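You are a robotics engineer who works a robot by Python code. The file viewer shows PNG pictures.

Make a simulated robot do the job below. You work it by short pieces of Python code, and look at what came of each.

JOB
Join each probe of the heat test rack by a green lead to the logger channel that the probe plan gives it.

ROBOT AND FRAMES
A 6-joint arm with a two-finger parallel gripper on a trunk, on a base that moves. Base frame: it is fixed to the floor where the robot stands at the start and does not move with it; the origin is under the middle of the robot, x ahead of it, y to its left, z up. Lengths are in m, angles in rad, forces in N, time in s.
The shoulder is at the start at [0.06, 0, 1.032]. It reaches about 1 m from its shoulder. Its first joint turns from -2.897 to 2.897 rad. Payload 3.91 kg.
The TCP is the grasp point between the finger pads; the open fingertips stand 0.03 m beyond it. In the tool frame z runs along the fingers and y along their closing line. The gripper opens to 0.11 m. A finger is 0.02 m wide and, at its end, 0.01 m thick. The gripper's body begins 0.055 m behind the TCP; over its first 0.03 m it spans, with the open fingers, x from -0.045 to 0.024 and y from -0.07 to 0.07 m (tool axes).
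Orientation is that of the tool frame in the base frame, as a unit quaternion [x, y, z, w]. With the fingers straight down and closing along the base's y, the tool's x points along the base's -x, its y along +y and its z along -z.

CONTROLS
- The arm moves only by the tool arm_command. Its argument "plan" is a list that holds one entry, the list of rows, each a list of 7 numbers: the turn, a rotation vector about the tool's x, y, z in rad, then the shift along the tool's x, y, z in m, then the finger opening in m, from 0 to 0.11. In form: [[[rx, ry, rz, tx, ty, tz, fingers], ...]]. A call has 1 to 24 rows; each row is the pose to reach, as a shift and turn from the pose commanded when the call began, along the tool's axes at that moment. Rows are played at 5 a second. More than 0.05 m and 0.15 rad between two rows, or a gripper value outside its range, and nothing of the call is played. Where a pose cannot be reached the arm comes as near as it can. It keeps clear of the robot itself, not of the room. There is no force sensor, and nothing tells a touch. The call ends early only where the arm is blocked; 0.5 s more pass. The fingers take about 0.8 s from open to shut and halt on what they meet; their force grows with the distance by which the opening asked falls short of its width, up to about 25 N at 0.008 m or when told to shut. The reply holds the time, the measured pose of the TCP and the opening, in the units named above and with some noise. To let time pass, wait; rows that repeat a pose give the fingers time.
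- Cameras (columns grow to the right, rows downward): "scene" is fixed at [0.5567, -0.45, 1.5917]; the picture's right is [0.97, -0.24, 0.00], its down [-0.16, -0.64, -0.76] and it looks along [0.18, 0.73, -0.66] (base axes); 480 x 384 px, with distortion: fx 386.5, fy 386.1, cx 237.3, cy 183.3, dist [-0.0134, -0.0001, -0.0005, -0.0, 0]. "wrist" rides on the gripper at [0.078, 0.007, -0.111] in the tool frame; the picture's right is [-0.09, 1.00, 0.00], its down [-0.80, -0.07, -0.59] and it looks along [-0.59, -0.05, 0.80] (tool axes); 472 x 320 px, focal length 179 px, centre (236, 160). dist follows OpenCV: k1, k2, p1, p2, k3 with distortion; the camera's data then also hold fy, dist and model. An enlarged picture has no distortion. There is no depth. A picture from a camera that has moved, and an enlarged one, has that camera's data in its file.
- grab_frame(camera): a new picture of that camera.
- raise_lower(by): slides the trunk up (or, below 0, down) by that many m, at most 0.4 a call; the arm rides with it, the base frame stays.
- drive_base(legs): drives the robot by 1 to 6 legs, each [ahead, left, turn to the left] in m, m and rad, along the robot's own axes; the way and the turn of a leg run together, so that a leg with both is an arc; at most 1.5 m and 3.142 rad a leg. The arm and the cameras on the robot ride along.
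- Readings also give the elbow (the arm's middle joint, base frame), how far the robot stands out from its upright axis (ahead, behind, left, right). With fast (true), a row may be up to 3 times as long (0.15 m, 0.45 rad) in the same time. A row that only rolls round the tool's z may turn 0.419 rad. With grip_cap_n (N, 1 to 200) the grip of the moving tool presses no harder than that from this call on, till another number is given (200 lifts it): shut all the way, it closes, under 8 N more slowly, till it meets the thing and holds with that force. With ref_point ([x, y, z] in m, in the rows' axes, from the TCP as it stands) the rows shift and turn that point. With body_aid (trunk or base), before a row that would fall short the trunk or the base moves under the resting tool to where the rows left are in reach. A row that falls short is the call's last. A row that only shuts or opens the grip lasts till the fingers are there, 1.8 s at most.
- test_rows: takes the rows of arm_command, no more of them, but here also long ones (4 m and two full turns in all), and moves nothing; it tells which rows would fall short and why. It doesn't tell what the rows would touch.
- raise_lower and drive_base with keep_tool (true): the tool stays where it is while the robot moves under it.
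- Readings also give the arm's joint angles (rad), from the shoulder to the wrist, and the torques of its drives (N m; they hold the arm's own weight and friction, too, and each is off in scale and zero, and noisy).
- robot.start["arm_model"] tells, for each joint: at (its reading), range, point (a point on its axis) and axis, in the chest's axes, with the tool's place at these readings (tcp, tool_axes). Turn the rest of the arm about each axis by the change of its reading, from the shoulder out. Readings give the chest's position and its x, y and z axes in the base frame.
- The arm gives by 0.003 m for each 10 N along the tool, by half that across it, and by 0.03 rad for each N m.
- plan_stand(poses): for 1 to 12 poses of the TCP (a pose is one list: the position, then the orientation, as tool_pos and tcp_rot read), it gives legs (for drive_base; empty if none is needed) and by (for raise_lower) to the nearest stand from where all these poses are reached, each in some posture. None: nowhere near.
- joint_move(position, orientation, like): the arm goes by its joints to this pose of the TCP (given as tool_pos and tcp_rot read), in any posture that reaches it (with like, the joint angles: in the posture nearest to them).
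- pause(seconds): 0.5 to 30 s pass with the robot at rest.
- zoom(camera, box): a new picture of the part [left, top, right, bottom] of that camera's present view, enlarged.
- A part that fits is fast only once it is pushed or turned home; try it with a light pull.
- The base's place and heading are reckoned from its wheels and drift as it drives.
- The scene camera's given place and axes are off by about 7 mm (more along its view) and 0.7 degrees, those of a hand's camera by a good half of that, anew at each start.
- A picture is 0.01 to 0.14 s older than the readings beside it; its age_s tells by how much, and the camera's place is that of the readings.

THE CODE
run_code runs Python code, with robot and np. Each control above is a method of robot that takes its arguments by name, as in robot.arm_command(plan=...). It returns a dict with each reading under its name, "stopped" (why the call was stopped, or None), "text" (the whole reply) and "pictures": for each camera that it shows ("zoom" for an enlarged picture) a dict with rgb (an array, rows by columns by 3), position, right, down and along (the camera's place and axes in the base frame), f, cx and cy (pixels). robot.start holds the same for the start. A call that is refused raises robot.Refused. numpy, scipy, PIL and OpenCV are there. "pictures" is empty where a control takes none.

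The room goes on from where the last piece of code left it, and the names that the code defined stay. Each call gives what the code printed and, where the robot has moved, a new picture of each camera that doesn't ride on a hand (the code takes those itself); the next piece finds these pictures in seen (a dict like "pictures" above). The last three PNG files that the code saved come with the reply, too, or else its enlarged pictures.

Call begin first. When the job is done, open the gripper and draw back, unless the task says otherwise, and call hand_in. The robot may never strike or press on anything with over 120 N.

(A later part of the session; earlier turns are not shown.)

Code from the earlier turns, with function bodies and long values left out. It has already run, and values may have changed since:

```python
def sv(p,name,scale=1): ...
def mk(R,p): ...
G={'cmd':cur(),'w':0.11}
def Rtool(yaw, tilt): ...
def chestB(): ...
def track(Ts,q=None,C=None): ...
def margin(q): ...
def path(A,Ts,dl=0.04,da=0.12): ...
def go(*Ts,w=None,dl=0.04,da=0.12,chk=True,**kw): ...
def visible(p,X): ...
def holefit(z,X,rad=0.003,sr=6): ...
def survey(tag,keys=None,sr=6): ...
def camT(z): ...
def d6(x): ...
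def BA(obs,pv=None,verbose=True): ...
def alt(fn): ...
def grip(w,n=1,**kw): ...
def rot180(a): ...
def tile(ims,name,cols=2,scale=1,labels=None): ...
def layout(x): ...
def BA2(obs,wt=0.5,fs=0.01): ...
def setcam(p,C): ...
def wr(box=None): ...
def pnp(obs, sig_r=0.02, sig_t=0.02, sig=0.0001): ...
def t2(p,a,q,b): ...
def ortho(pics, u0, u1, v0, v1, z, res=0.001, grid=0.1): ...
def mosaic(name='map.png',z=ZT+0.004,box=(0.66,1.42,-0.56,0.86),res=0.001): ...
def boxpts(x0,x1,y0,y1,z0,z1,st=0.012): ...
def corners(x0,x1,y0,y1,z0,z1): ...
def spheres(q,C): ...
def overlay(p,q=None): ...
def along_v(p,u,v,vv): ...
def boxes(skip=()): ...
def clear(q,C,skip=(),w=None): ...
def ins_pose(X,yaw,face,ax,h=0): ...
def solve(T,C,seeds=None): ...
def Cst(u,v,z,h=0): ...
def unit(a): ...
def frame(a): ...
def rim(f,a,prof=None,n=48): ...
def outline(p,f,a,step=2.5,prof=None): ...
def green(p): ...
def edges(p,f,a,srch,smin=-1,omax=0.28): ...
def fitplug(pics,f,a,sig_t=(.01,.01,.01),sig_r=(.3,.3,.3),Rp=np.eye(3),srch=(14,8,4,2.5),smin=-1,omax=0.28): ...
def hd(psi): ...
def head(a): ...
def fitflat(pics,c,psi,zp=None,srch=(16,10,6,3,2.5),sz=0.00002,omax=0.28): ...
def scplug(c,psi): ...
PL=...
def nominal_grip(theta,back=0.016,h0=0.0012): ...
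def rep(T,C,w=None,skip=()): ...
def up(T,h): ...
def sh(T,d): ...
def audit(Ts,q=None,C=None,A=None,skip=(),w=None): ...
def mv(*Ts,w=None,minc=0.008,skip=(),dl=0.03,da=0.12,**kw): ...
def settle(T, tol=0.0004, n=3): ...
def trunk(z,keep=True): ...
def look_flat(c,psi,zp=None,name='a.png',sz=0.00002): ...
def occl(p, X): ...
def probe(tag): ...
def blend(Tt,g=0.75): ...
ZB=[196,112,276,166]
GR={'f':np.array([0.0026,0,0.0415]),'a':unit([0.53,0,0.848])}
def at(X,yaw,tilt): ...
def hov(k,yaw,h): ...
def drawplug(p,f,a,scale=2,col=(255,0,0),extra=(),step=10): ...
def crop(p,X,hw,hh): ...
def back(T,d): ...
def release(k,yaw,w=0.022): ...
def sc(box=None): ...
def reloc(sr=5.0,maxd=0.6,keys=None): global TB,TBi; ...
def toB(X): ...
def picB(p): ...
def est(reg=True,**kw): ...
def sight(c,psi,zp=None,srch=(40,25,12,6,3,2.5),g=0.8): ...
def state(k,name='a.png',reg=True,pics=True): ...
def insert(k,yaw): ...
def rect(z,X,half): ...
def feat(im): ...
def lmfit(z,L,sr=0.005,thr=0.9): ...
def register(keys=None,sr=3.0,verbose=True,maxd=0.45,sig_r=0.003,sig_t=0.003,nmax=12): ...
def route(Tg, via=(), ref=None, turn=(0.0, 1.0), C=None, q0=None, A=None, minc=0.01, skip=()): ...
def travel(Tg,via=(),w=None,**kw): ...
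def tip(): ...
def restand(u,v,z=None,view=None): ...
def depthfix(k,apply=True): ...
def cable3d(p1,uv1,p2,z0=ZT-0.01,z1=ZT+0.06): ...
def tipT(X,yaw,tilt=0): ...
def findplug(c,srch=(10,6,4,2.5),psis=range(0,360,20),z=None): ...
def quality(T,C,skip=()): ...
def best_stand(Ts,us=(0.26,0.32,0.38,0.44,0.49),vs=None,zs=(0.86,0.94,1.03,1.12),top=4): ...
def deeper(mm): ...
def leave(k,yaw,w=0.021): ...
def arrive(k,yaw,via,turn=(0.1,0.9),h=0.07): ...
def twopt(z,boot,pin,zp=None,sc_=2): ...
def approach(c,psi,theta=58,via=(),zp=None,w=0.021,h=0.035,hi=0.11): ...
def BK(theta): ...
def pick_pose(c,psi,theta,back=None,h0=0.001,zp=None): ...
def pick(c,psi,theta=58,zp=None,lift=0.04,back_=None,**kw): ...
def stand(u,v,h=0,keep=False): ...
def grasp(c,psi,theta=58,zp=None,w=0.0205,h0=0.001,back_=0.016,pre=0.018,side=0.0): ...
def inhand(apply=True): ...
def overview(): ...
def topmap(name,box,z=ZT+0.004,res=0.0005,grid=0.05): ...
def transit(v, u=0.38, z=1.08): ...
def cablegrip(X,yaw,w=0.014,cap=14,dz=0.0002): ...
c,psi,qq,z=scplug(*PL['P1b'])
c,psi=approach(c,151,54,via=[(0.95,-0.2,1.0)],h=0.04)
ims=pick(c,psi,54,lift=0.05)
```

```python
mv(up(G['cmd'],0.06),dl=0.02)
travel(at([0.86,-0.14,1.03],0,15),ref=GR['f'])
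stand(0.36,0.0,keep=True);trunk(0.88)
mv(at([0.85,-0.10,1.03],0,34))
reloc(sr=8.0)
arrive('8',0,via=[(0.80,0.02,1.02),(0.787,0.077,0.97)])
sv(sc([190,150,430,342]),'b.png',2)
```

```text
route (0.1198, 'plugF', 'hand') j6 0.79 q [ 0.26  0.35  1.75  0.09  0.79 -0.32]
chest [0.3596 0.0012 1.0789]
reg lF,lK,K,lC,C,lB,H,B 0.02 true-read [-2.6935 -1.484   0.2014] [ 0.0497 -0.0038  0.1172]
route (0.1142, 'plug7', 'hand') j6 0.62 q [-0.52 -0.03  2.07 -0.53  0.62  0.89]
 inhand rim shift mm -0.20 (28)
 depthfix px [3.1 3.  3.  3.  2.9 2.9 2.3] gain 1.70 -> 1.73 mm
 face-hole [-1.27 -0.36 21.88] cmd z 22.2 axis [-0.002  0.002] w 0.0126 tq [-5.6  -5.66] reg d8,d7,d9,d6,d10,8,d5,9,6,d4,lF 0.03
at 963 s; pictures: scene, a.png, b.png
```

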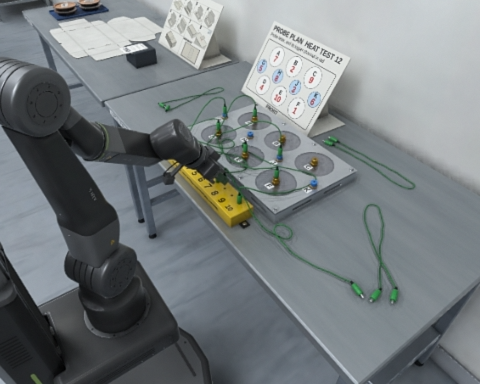

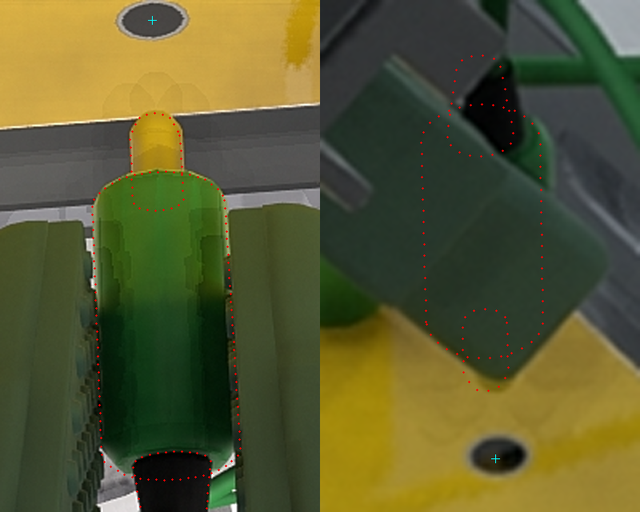

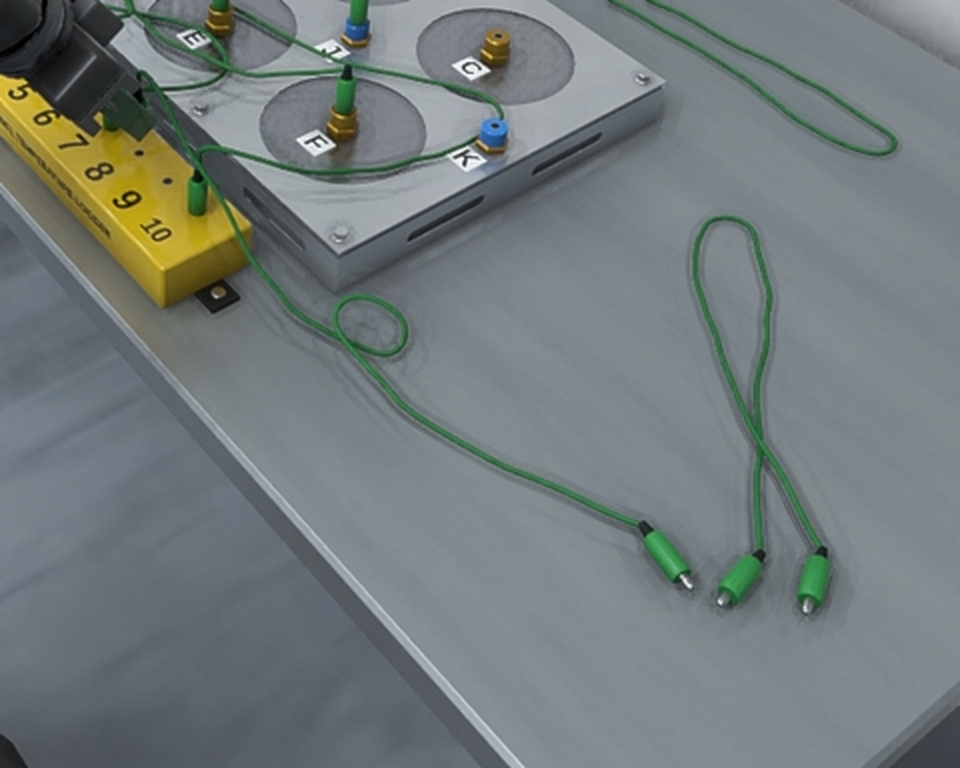

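```python
deeper(1.3)
d=insert('8',0);print(d)
```

```text
inhand rim shift mm 0.01 (28)
 face-hole [-0.11 -0.36 21.3 ] cmd z 21.6 axis [-0.002  0.002] w 0.0126 tq [-5.6  -5.66] reg d8,d7,d9,d6,d10,8,d5,9,6,d4,lF 0.02
 face-hole [ 0.41  1.54 13.94] cmd z 13.0 axis [ 0.003 -0.002] w 0.0126 tq [-5.08 -5.13] reg d8,d7,d9,d6,d10,8,d5,9,6,d4,lF 0.02
 face-hole [ 1.34  1.1  13.7 ] cmd z 13.0 axis [ 0.002 -0.002] w 0.0126 tq [-5.06 -5.17] reg d8,d7,d9,d6,d10,8,d5,9,6,d4,lF 0.02
 face-hole [ 0.1  -0.43 13.54] cmd z 13.0 axis [ 0.003 -0.002] w 0.0126 tq [-5.54 -4.75] reg d8,d7,d9,d6,d10,8,d5,9,6,d4 0.04
 face-hole [0.18 0.03 5.82] cmd z 4.5 axis [-0.001 -0.004] w 0.0126 tq [-3.05 -4.5 ] reg d8,d7,d9,d6,d10,d5,9,6,d4 0.02
 inhand rim shift mm -0.00 (28)
 face-hole [ 0.12  0.01 -0.02] cmd z -5.5 axis [ 0.006 -0.002] w 0.0126 tq [-0.63 -0.85] reg d8,d7,d9,d6,d10,d5,9,6,d4 0.02
 face-hole [0.19 0.01 0.01] cmd z 0.8 axis [-0.005 -0.002] w 0.0126 tq [-5.79 -6.32] reg d8,d7,d9,d6,d10,d5,9,6,d4 0.01
 face-hole [ 0.15  0.03 -0.01] cmd z -5.0 axis [ 0.006 -0.002] w 0.0126 tq [-0.61 -0.53] reg d8,d7,d9,d6,d10,d5,9,6,d4 0.02
 inhand rim shift mm -0.01 (28)
[ 0.1481  0.0296 -0.0139]
at 968 s; pictures: scene, a.png
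```

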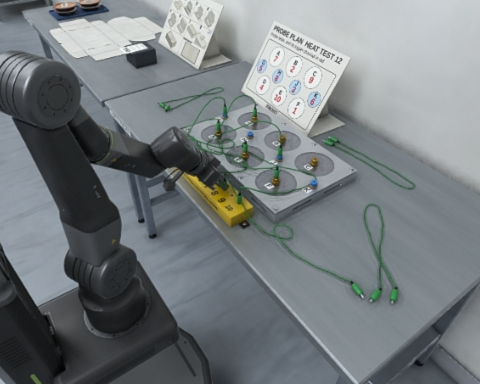

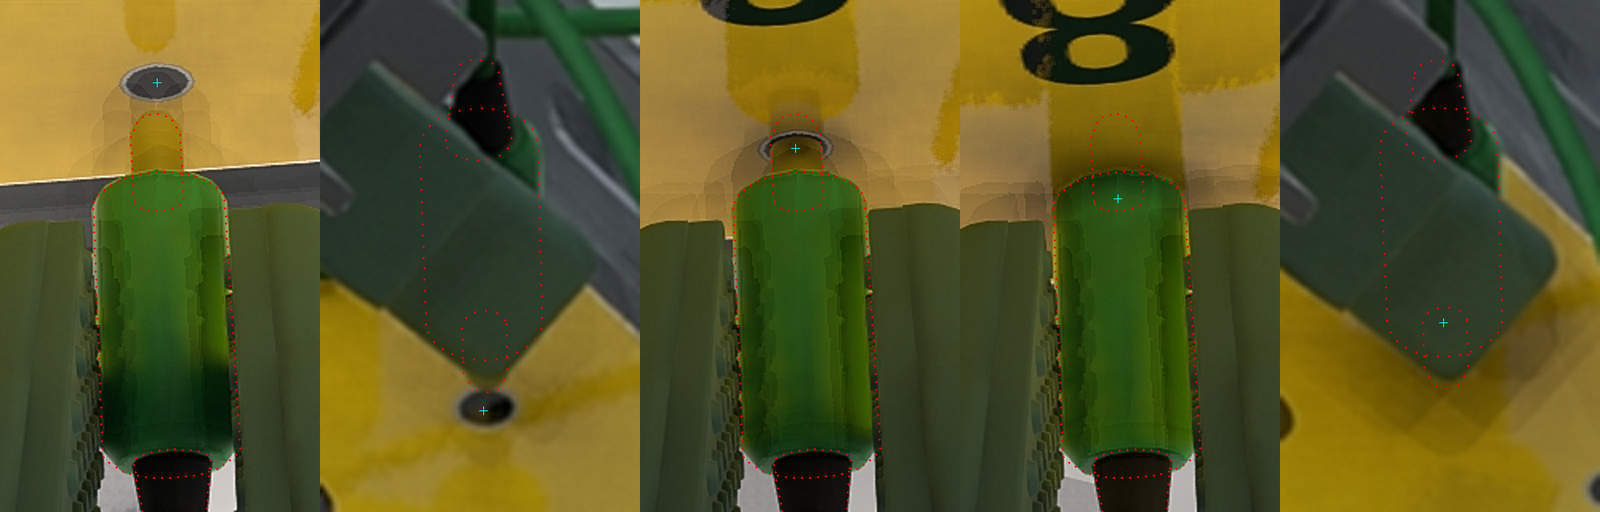

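```python
leave('8',0)
mv(up(G['cmd'],0.12))
sv(sc([190,150,430,342]),'b.png',2)
z=sc([340,268,400,316]);sv(z,'a.png',2)
```

```text
at 974 s; pictures: scene, b.png, a.png
```

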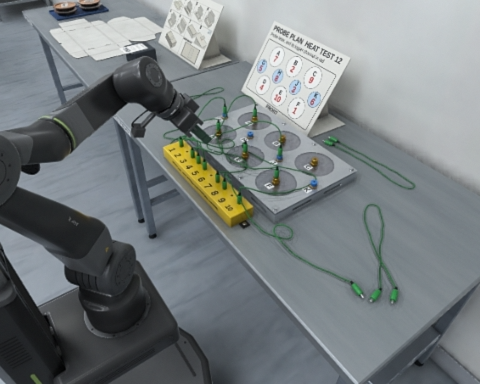

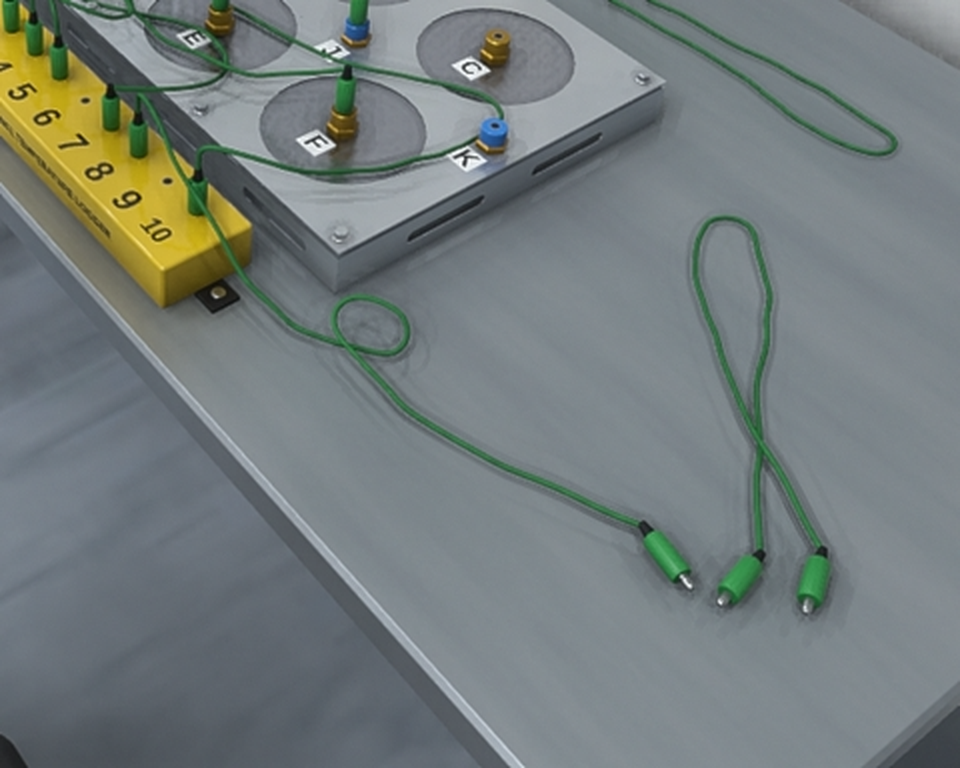

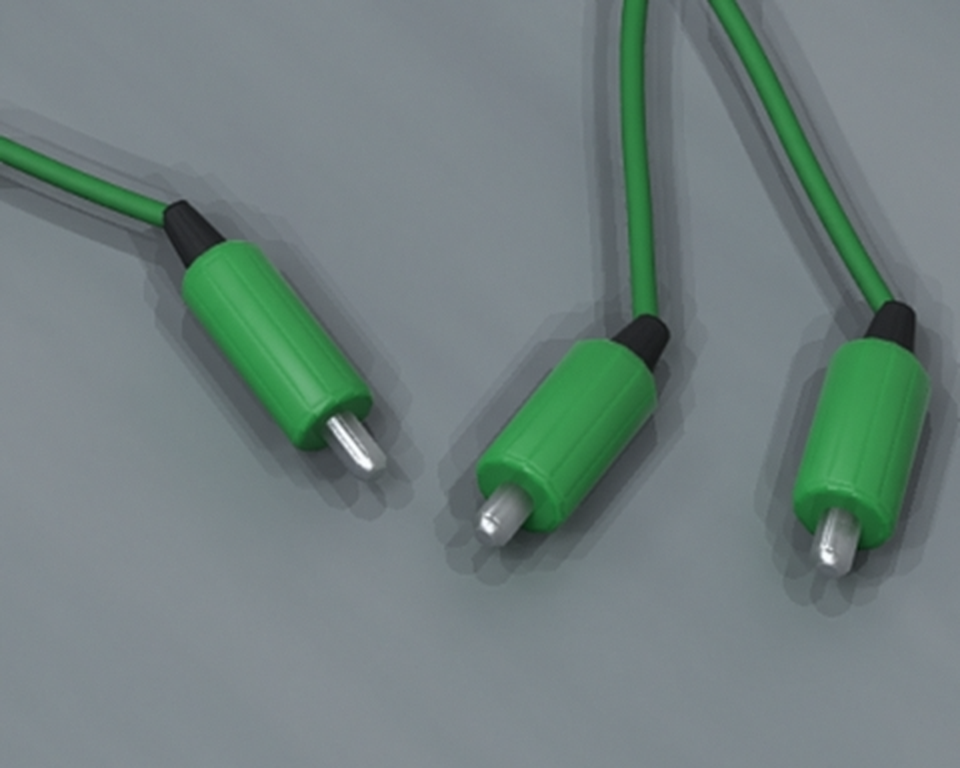

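```python
PL['P1a']=twopt(z,(178,210),(378,468))
PL['P4a']=twopt(z,(650,328),(488,530))
PL['P4b']=twopt(z,(897,312),(830,562))
for k in ('P1a',):
 for th in (58,52):
  for st in [(0.36,0.0,0.88),(0.36,0.0,1.08),(0.38,-0.1,1.0),(0.45,-0.1,1.0)]:
    print(k,th,st,rep(pick_pose(*PL[k],th),Cst(*st)))
for yaw in (-20,0,20):
  for st in [(0.36,0.0,0.88),(0.38,0.1,0.9),(0.45,-0.1,1.0),(0.45,0.0,0.92)]:
    print('H',yaw,st,rep(hov('H',yaw,0),Cst(*st)))
```

```text
[ 0.8799 -0.3543  0.8276] -101.9 ([110], 0.57) len 47.0
[ 0.9034 -0.3888  0.8276] -168.5 ([103], 0.54) len 46.0
[ 0.9366 -0.4133  0.8276] -153.3 ([104], 0.25) len 46.3
P1a 58 (0.36, 0.0, 0.88) [([0.27, 0.81, 1.6, -1.21, 1.13, -0.84], (0.0203, 'rack', 'arm5'))]
P1a 58 (0.36, 0.0, 1.08) [([0.3, 1.2, 1.57, -1.43, 1.02, -0.44], (0.0235, 'table', 'hand'))]
P1a 58 (0.38, -0.1, 1.0) [([0.09, 0.98, 1.75, -1.22, 1.11, -0.46], (0.0235, 'table', 'hand'))]
P1a 58 (0.45, -0.1, 1.0) [([0.12, 0.92, 1.97, -1.33, 1.05, -0.29], (0.0235, 'table', 'hand'))]
P1a 52 (0.36, 0.0, 0.88) [([0.29, 0.78, 1.57, -1.1, 1.07, -0.94], (0.0342, 'table', 'hand'))]
P1a 52 (0.36, 0.0, 1.08) [([0.32, 1.16, 1.58, -1.36, 0.93, -0.51], (0.0342, 'table', 'hand'))]
P1a 52 (0.38, -0.1, 1.0) [([0.11, 0.94, 1.75, -1.16, 1.03, -0.53], (0.0342, 'table', 'hand'))]
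P1a 52 (0.45, -0.1, 1.0) [([0.14, 0.87, 1.97, -1.28, 0.96, -0.37], (0.0342, 'table', 'hand'))]
H -20 (0.36, 0.0, 0.88) [([-0.65, 0.67, 1.37, -0.7, 0.87, 1.4], (0.0299, 'plugD', 'hand'))]
H -20 (0.38, 0.1, 0.9) [([-0.51, 0.56, 1.62, -0.78, 0.68, 1.41], (0.0299, 'plugD', 'hand'))]
H -20 (0.45, -0.1, 1.0) [([-0.89, 0.82, 1.52, -0.89, 0.8, 1.87], (0.0299, 'plugD', 'hand'))]
H -20 (0.45, 0.0, 0.92) [([-0.76, 0.57, 1.67, -0.84, 0.78, 1.69], (0.0298, 'plugD', 'hand'))]
H 0 (0.36, 0.0, 0.88) [([-0.6, 0.6, 1.46, -0.6, 0.63, 1.01], (0.0247, 'plugE', 'hand'))]
H 0 (0.38, 0.1, 0.9) [([-0.44, 0.51, 1.67, -0.61, 0.45, 0.92], (0.0247, 'plugE', 'hand'))]
H 0 (0.45, -0.1, 1.0) [([-0.82, 0.75, 1.67, -1.07, 0.51, 1.73], (0.0247, 'plugE', 'hand'))]
H 0 (0.45, 0.0, 0.92) [([-0.69, 0.51, 1.78, -0.88, 0.5, 1.4], (0.0247, 'plugE', 'hand'))]
H 20 (0.36, 0.0, 0.88) [([-0.53, 0.57, 1.45, -0.21, 0.52, 0.33], (0.0294, 'plugE', 'hand'))]
H 20 (0.38, 0.1, 0.9) [([-0.36, 0.49, 1.6, -0.01, 0.43, 0.02], (0.0294, 'plugE', 'hand'))]
H 20 (0.45, -0.1, 1.0) [([-0.72, 0.71, 1.76, -1.25, 0.22, 1.54], (0.0294, 'plugE', 'hand'))]
H 20 (0.45, 0.0, 0.92) [([-0.62, 0.47, 1.79, -0.54, 0.31, 0.74], (0.0294, 'plugE', 'hand'))]
at 974 s; pictures: none, as the robot has not moved
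```

```python
trunk(0.98)
c,psi=approach(*PL['P1a'],58,via=[(0.80,-0.1,1.10),(0.87,-0.3,1.03)])
```

```text
[([0.29, 0.99, 1.61, -1.32, 1.06, -0.63], (0.0235, 'table', 'hand'))]
route (0.1175, 'rack', 'arm5') j6 0.78 q [ 0.27  0.79  1.58 -1.2   1.14 -0.87]
plug [ 0.8777 -0.3544  0.8276] -101.3 ([152], 0.53) shift [-2.2 -0.2 -0. ]
at 982 s; pictures: scene, a.png
```

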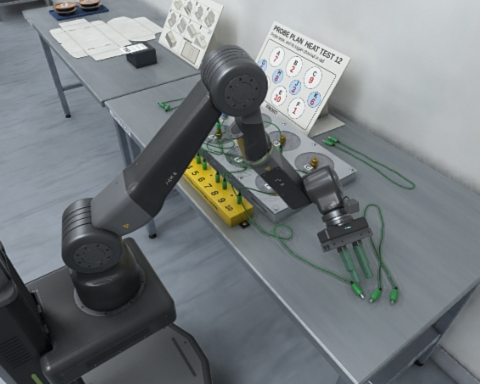

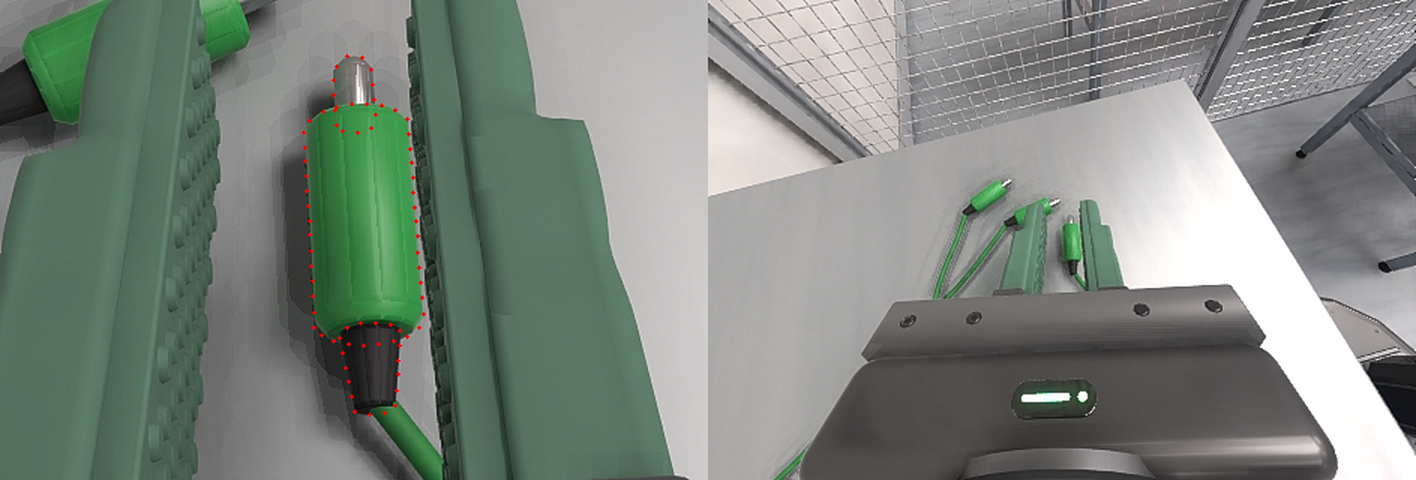

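```python
ims=pick(c,psi,58,lift=0.05)
tile(ims+[wr(ZB),wr()],'a.png',cols=2)
```

```text
byz [ 0.0037 -0.0014  0.0397] ([172], 0.39) byscale [ 0.0026 -0.0015  0.0418] ([175], 0.2) dz -2.02 a [0.5322 0.0045 0.8466] off [ 1.4 -0.7 -0.8]
width 0.0126
GR {'f': array([ 0.0029, -0.0001,  0.0412]), 'a': array([0.5322, 0.    , 0.8466])}
 inhand rim shift mm 0.10 (26)
at 985 s; pictures: scene, a.png
```

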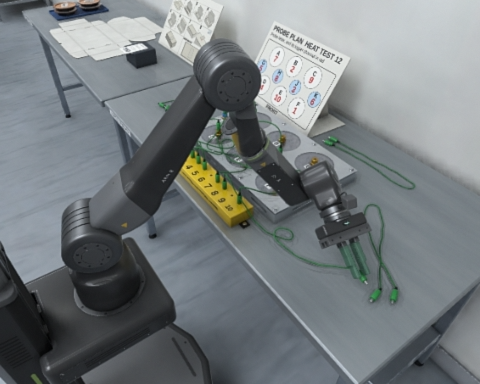

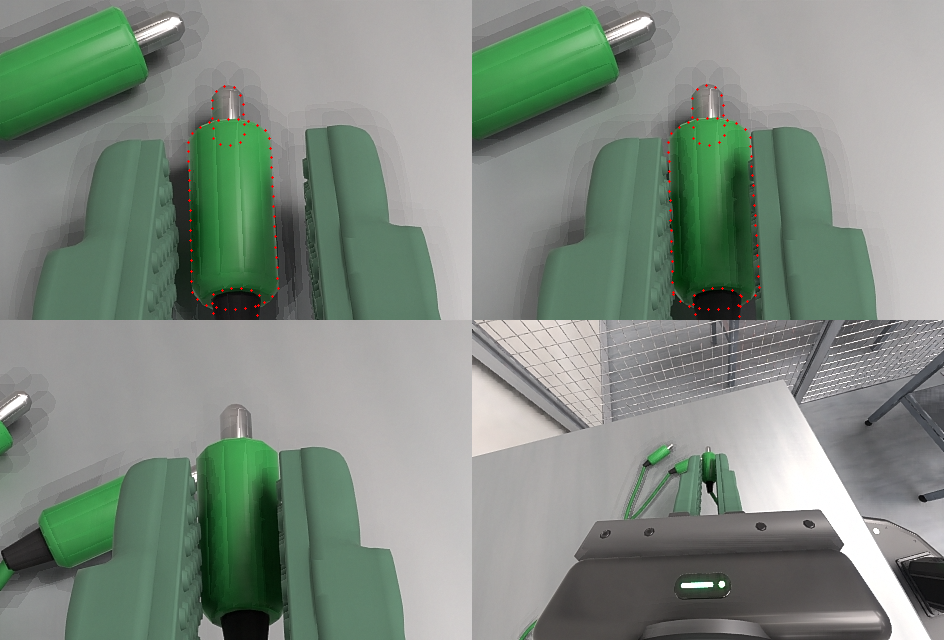

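```python
mv(up(G['cmd'],0.06),dl=0.02)
trunk(1.08)
travel(at([0.87,-0.05,1.26],0,32),via=[(0.86,-0.25,1.06),(0.85,-0.13,1.21)],ref=GR['f'],turn=(0.05,0.8))
sv(sc([170,20,400,280]),'a.png',2)
```

```text
route (0.1417, 'plugF', 'arm5') j6 0.93 q [-0.04  0.02  1.52 -0.03  1.04  0.05]
at 996 s; pictures: scene, a.png
```

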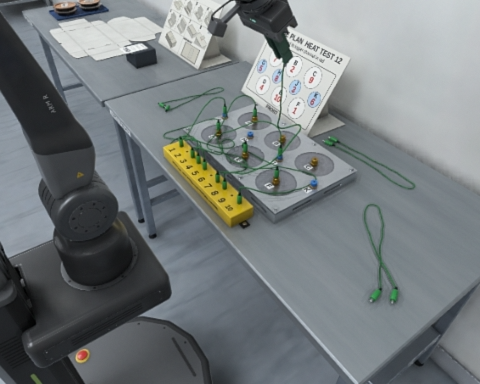

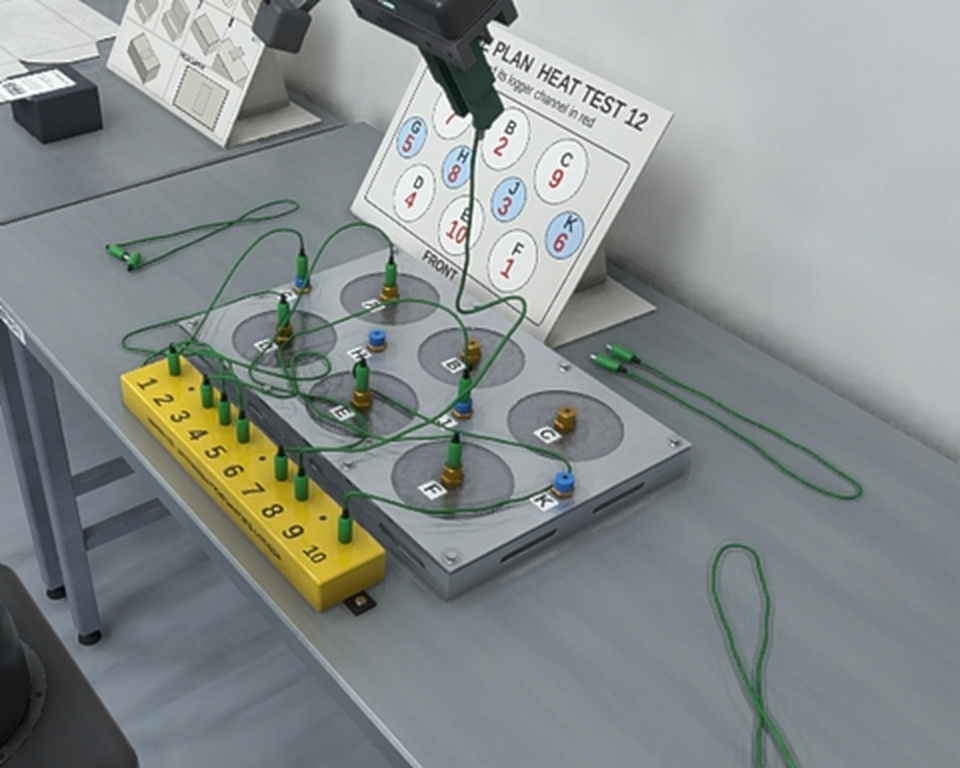

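```python
mv(at([0.93,0.08,1.25],0,32))
stand(0.40,0.06,keep=True)
mv(at([1.0,0.20,1.17],0,32));trunk(0.92)
reloc(sr=8.0)
mv(at([1.02,0.244,1.05],0,32),dl=0.02)
sv(sc([150,50,350,210]),'a.png',2);sv(wr(),'b.png',2)
```

```text
chest [0.4008 0.0608 1.0779]
reg B,lB,C,lC 0.02 true-read [3.2878 0.7464 1.6299] [-0.1286  0.3799 -0.0007]
at 1009 s; pictures: scene, a.png, b.png
```

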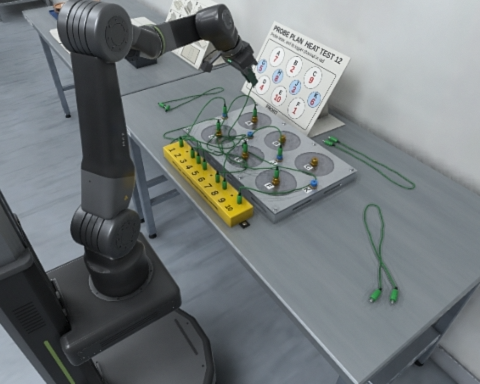

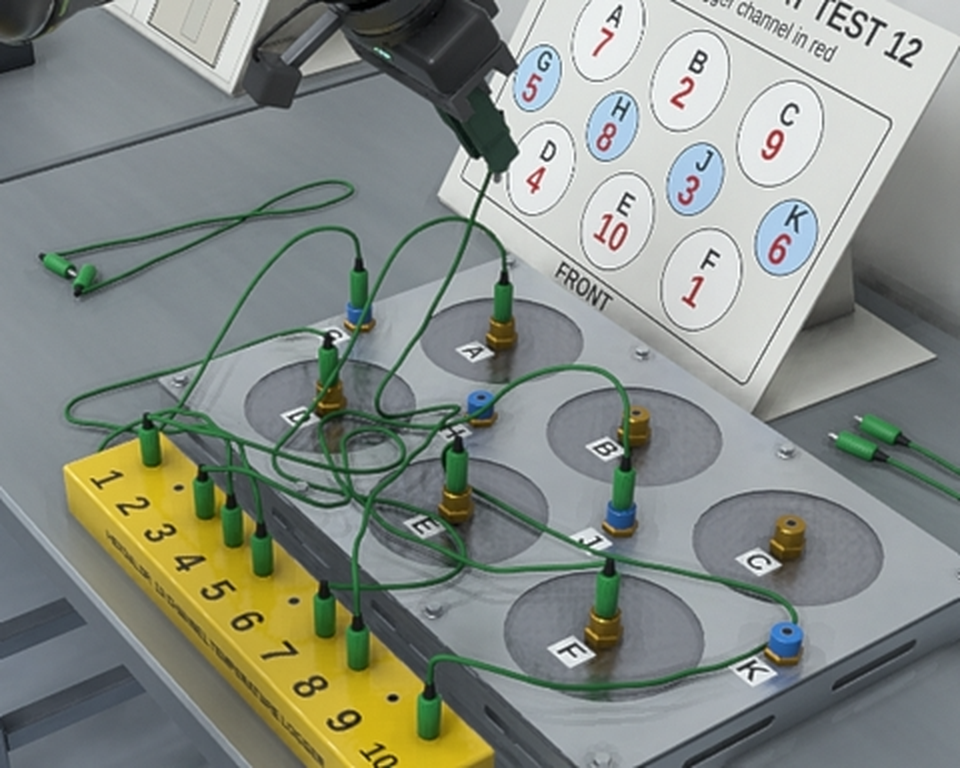

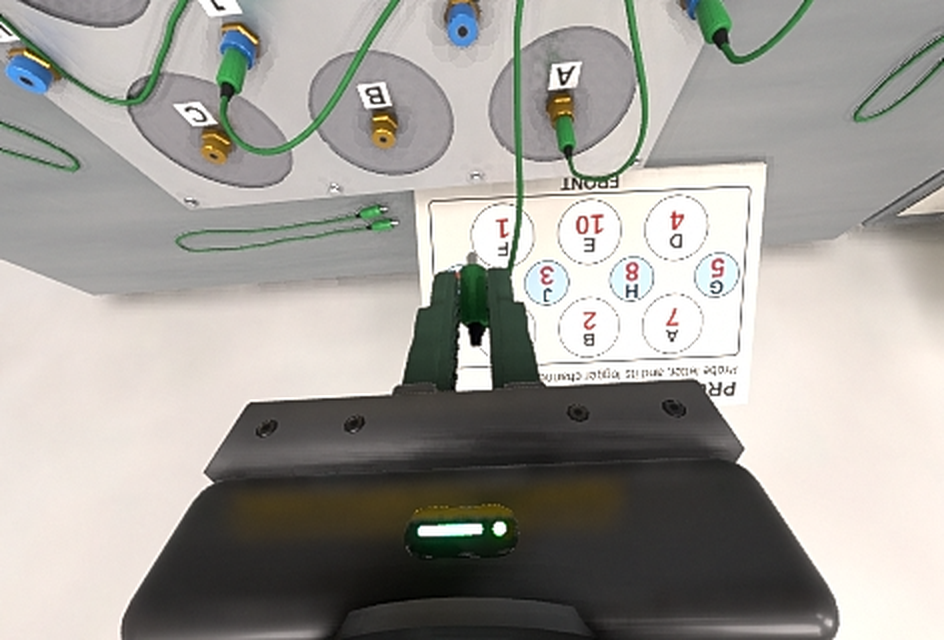

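```python
mv(sh(hov('H',0,0.07),[0.012,0,0]),dl=0.015)
arrive('H',0,via=[],h=0.05)
sv(wr(),'b.png',2);sv(sc([170,70,320,190]),'c.png',2)
```

```text
route (0.0778, 'plugE', 'hand') j6 0.64 q [-0.53  0.47  1.6  -0.47  0.64  0.85]
 inhand rim shift mm -0.07 (26)
 depthfix px [1.7 1.6 1.8 1.5 1.4 2.3 3.5] gain 1.35 -> 1.24 mm
 face-hole [-0.32 -0.82 21.07] cmd z 22.1 axis [ 0.012 -0.005] w 0.0125 tq [-17.05  -5.24] reg lH,H,lA,lB,B 0.02
at 1013 s; pictures: scene, a.png, b.png, c.png
```

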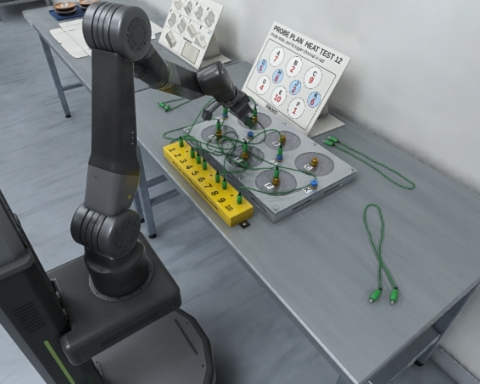

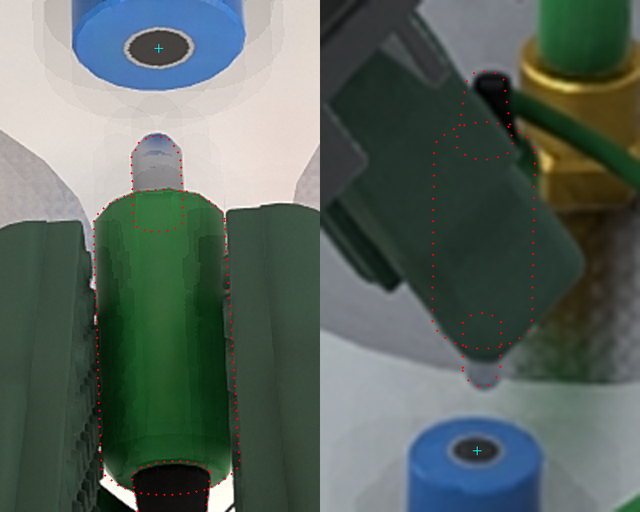

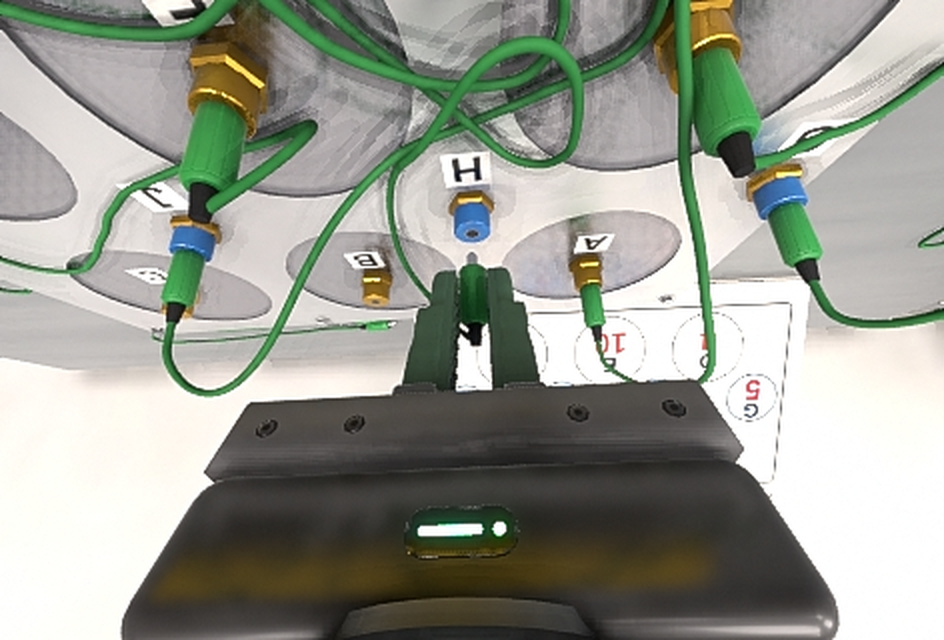

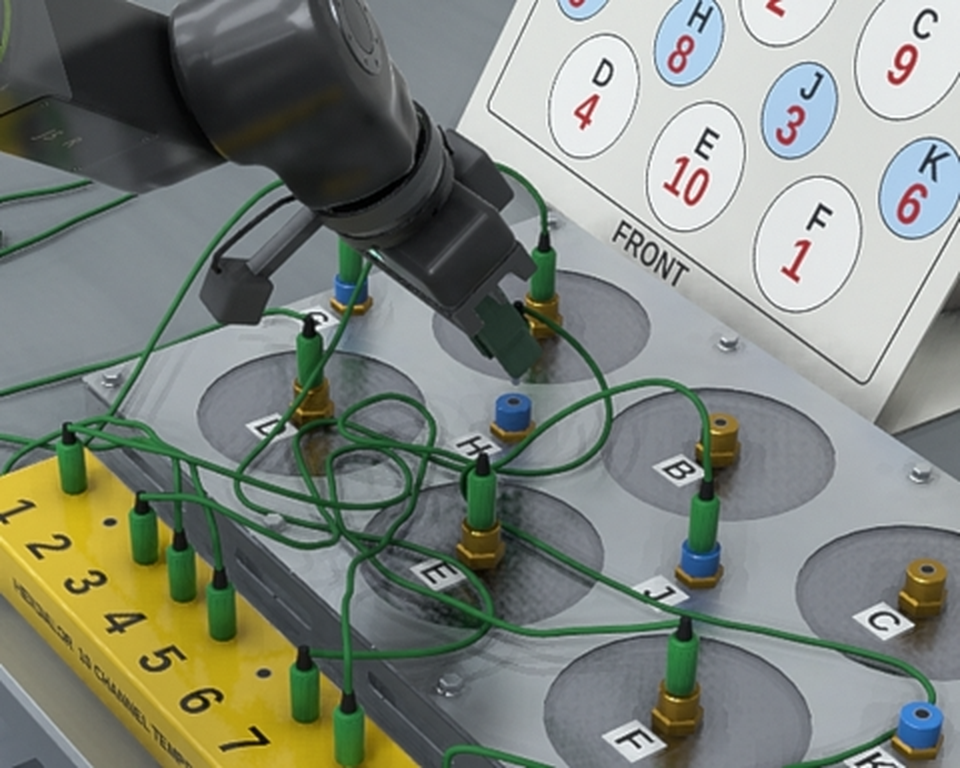

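```python
deeper(0.5)
d=insert('H',0);print(d)
```

```text
inhand rim shift mm -0.00 (27)
 face-hole [ 0.1  -0.83 20.84] cmd z 21.8 axis [ 0.012 -0.005] w 0.0125 tq [-17.05  -5.24] reg lH,H,lA,lB,B 0.02
 face-hole [ 0.05  0.5  12.93] cmd z 13.0 axis [ 0.004 -0.001] w 0.0125 tq [-16.29  -5.42] reg lH,lA,lB,B 0.02
 face-hole [-0.11 -0.07  6.12] cmd z 4.5 axis [-0. -0.] w 0.0125 tq [-14.15  -4.65] reg lH,lA,lB,B 0.01
 inhand rim shift mm -0.04 (27)
 face-hole [-0.15 -0.07  0.1 ] cmd z -5.5 axis [0.005 0.001] w 0.0125 tq [-9.97 -2.57] reg lH,lA,lB,B 0.02
 face-hole [-0.11 -0.06  0.17] cmd z 0.8 axis [-0.007 -0.   ] w 0.0125 tq [-18.18  -7.37] reg lH,lA,lB,B 0.02
 face-hole [-0.1  -0.04  0.08] cmd z -5.0 axis [ 0.002 -0.003] w 0.0126 tq [-11.38  -3.74] reg lH,lA,lB,B 0.02
 inhand rim shift mm -0.09 (27)
[-0.0956 -0.0412  0.083 ]
at 1017 s; pictures: scene, a.png
```

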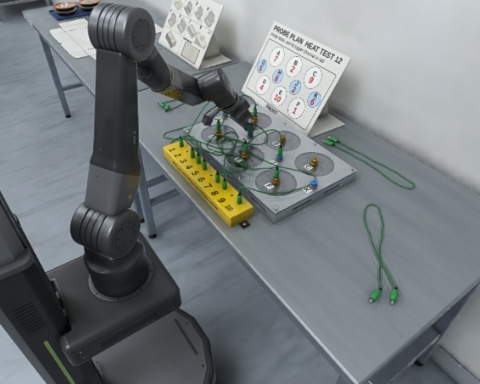

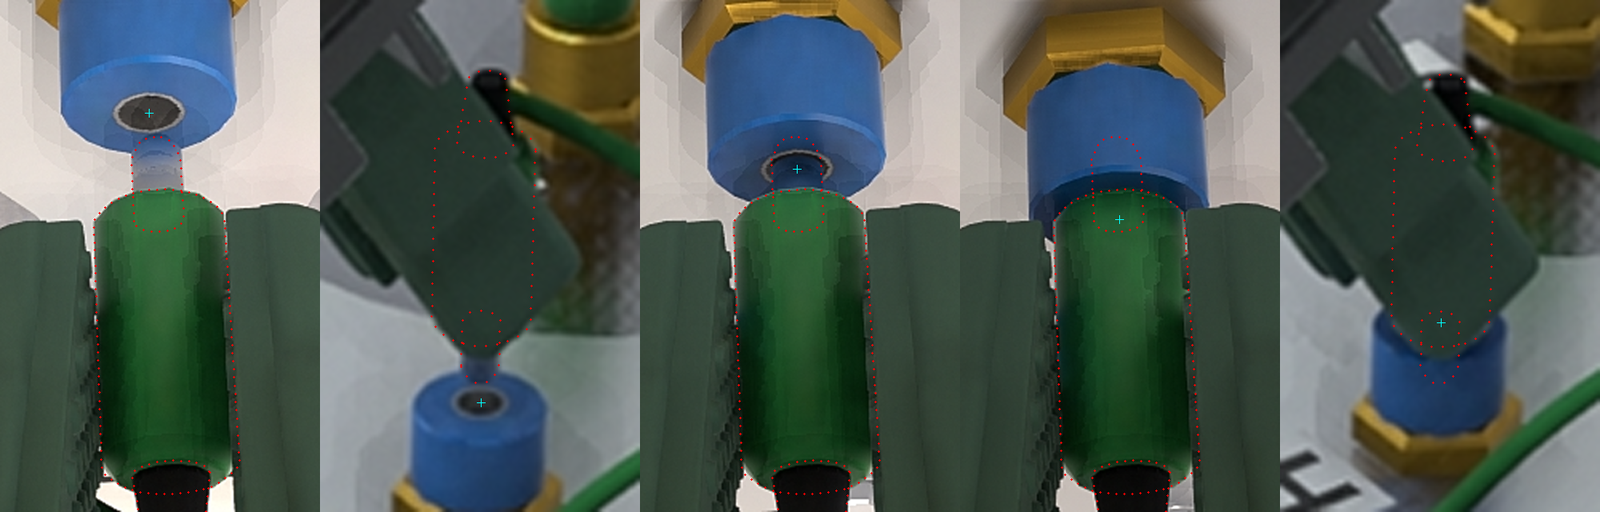

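```python
release('H',0,0.021)
mv(up(G['cmd'],0.05),dl=0.015)
tile([wr(),sc([150,50,350,210])],'a.png',scale=1.6)
```

```text
at 1021 s; pictures: scene, a.png
```

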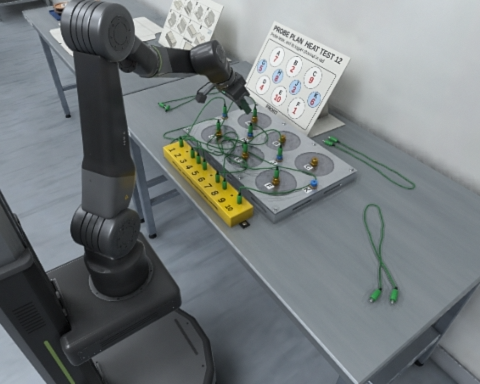

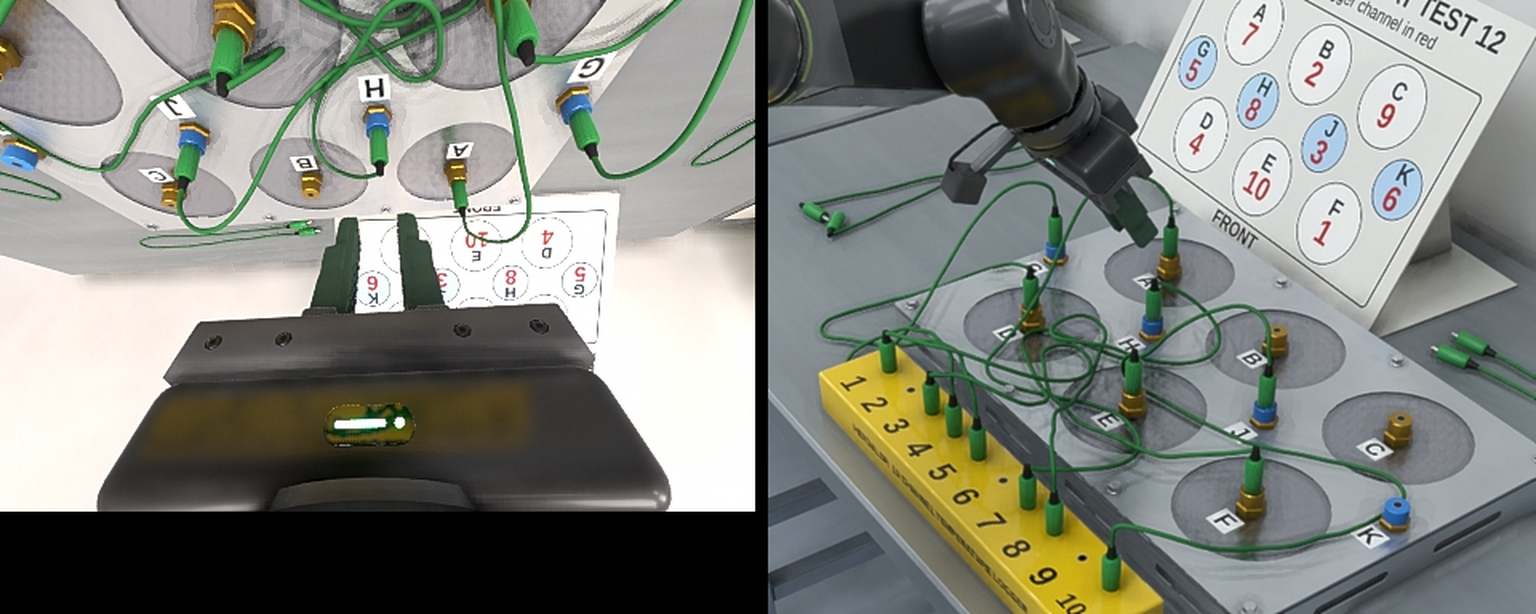

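```python
mv(up(G['cmd'],0.12));trunk(1.10)
travel(mk(Rtool(0,0),[0.92,-0.05,1.16]))
for k in ('P4b','P4a'):
 for th in (58,52,46):
  for st in [(0.40,-0.3,1.12),(0.42,-0.4,1.12),(0.5,-0.14,1.12)]:
    print(k,th,st,rep(pick_pose(*PL[k],th),Cst(*st)))
```

```text
route (0.2342, 'plugD', 'hand') j6 0.63 q [ 0.1   0.43  1.42  0.    1.3  -0.1 ]
P4b 58 (0.4, -0.3, 1.12) [([-0.05, 1.43, 0.95, -0.35, 1.73, -0.29], (0.0235, 'table', 'hand'))]
P4b 58 (0.42, -0.4, 1.12) [([-0.22, 1.4, 1.0, -0.21, 1.74, -0.17], (0.0235, 'table', 'hand'))]
P4b 58 (0.5, -0.14, 1.12) [([0.23, 1.33, 1.27, -0.58, 1.45, -0.34], (0.0235, 'table', 'hand'))]
P4b 52 (0.4, -0.3, 1.12) [([-0.05, 1.37, 1.02, -0.33, 1.62, -0.28], (0.0342, 'table', 'hand'))]
P4b 52 (0.42, -0.4, 1.12) [([-0.21, 1.34, 1.07, -0.2, 1.62, -0.17], (0.0342, 'table', 'hand'))]
P4b 52 (0.5, -0.14, 1.12) [([0.25, 1.28, 1.32, -0.55, 1.35, -0.35], (0.0342, 'table', 'hand'))]
P4b 46 (0.4, -0.3, 1.12) [([-0.04, 1.31, 1.09, -0.3, 1.5, -0.29], (0.0446, 'table', 'hand'))]
P4b 46 (0.42, -0.4, 1.12) [([-0.21, 1.29, 1.14, -0.19, 1.5, -0.17], (0.0446, 'table', 'hand'))]
P4b 46 (0.5, -0.14, 1.12) [([0.26, 1.23, 1.37, -0.53, 1.25, -0.37], (0.0446, 'table', 'hand'))]
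P4a 58 (0.4, -0.3, 1.12) [([-0.02, 1.4, 0.98, -0.15, 1.76, -0.13], (0.0235, 'table', 'hand'))]
P4a 58 (0.42, -0.4, 1.12) [([-0.19, 1.37, 1.05, -0.01, 1.74, -0.01], (0.0235, 'table', 'hand'))]
P4a 58 (0.5, -0.14, 1.12) [([0.27, 1.32, 1.27, -0.39, 1.52, -0.24], (0.0235, 'table', 'hand'))]
P4a 52 (0.4, -0.3, 1.12) [([-0.02, 1.34, 1.06, -0.14, 1.64, -0.12], (0.0342, 'table', 'hand'))]
P4a 52 (0.42, -0.4, 1.12) [([-0.19, 1.31, 1.12, -0.01, 1.62, -0.01], (0.0342, 'table', 'hand'))]
P4a 52 (0.5, -0.14, 1.12) [([0.28, 1.27, 1.33, -0.38, 1.41, -0.25], (0.0342, 'table', 'hand'))]
P4a 46 (0.4, -0.3, 1.12) [([-0.01, 1.29, 1.13, -0.13, 1.52, -0.12], (0.0446, 'table', 'hand'))]
P4a 46 (0.42, -0.4, 1.12) [([-0.19, 1.26, 1.19, -0.01, 1.5, -0.01], (0.0446, 'table', 'hand'))]
P4a 46 (0.5, -0.14, 1.12) [([0.29, 1.22, 1.38, -0.36, 1.3, -0.25], (0.0446, 'table', 'hand'))]
at 1028 s; pictures: scene
```

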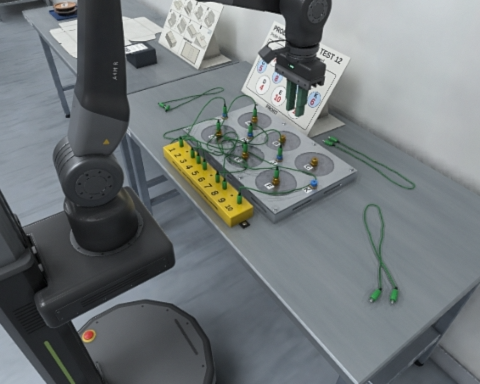

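```python
stand(0.40,-0.13,keep=True);stand(0.49,-0.13,keep=True);trunk(1.115)
reloc(sr=8.0)
c,psi,qq,z=scplug(*PL['P4b']);print(c,psi,qq)
c,psi=approach(c,psi,55,via=[(0.95,-0.3,1.08)])
```

```text
chest [ 0.4005 -0.1267  1.0986]
chest [ 0.4866 -0.1303  1.0982]
reg lF,K,lK,C,lC,B,lH,lA 0.02 true-read [ 0.448  -5.4415  0.9818] [-0.1092 -0.1823  0.0051]
[ 0.9367 -0.4133  0.8276] -153.3926472805664 ([76], 0.29)
[([0.24, 1.31, 1.24, -0.56, 1.44, -0.37], (0.0289, 'table', 'hand'))]
route (0.1389, 'table', 'hand') j6 1.22 q [ 0.24  1.1   1.31 -0.56  1.56 -0.45]
plug [ 0.9365 -0.415   0.8276] -153.7 ([153], 0.17) shift [-0.2 -1.7 -0. ]
at 1042 s; pictures: scene, a.png
```

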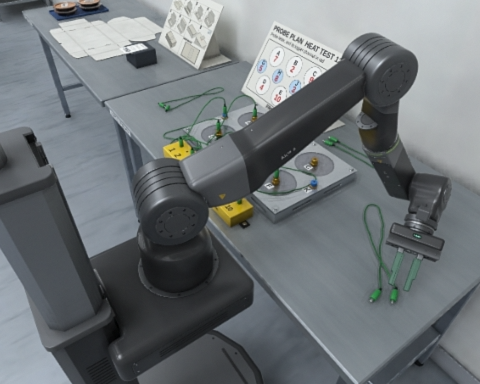

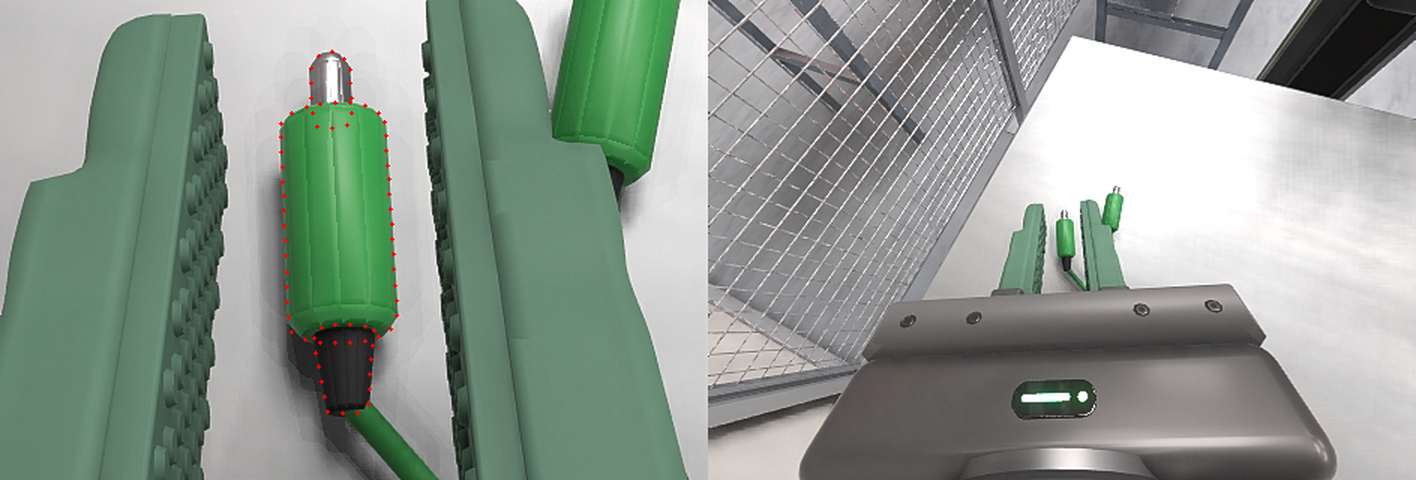

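```python
ims=pick(c,psi,55,lift=0.05)
tile(ims+[wr(ZB),wr()],'a.png',cols=2)
mv(up(G['cmd'],0.05),dl=0.02)
travel(at([0.93,-0.22,1.03],0,15),via=[(0.95,-0.35,0.99)],ref=GR['f'])
sv(sc([270,170,470,330]),'b.png',2)
```

```text
byz [ 0.0049 -0.0007  0.0397] ([174], 0.13) byscale [ 0.0045 -0.0007  0.0405] ([174], 0.15) dz -0.75 a [0.5741 0.0019 0.8188] off [ 0.3 -0.7  0.3]
width 0.0127
GR {'f': array([ 0.0047, -0.0001,  0.0403]), 'a': array([0.5741, 0.    , 0.8188])}
 inhand rim shift mm 1.01 (28)
route (0.143, 'table', 'hand') j6 0.62 q [ 0.05  0.31  1.95  0.02  0.62 -0.07]
at 1049 s; pictures: scene, a.png, b.png
```

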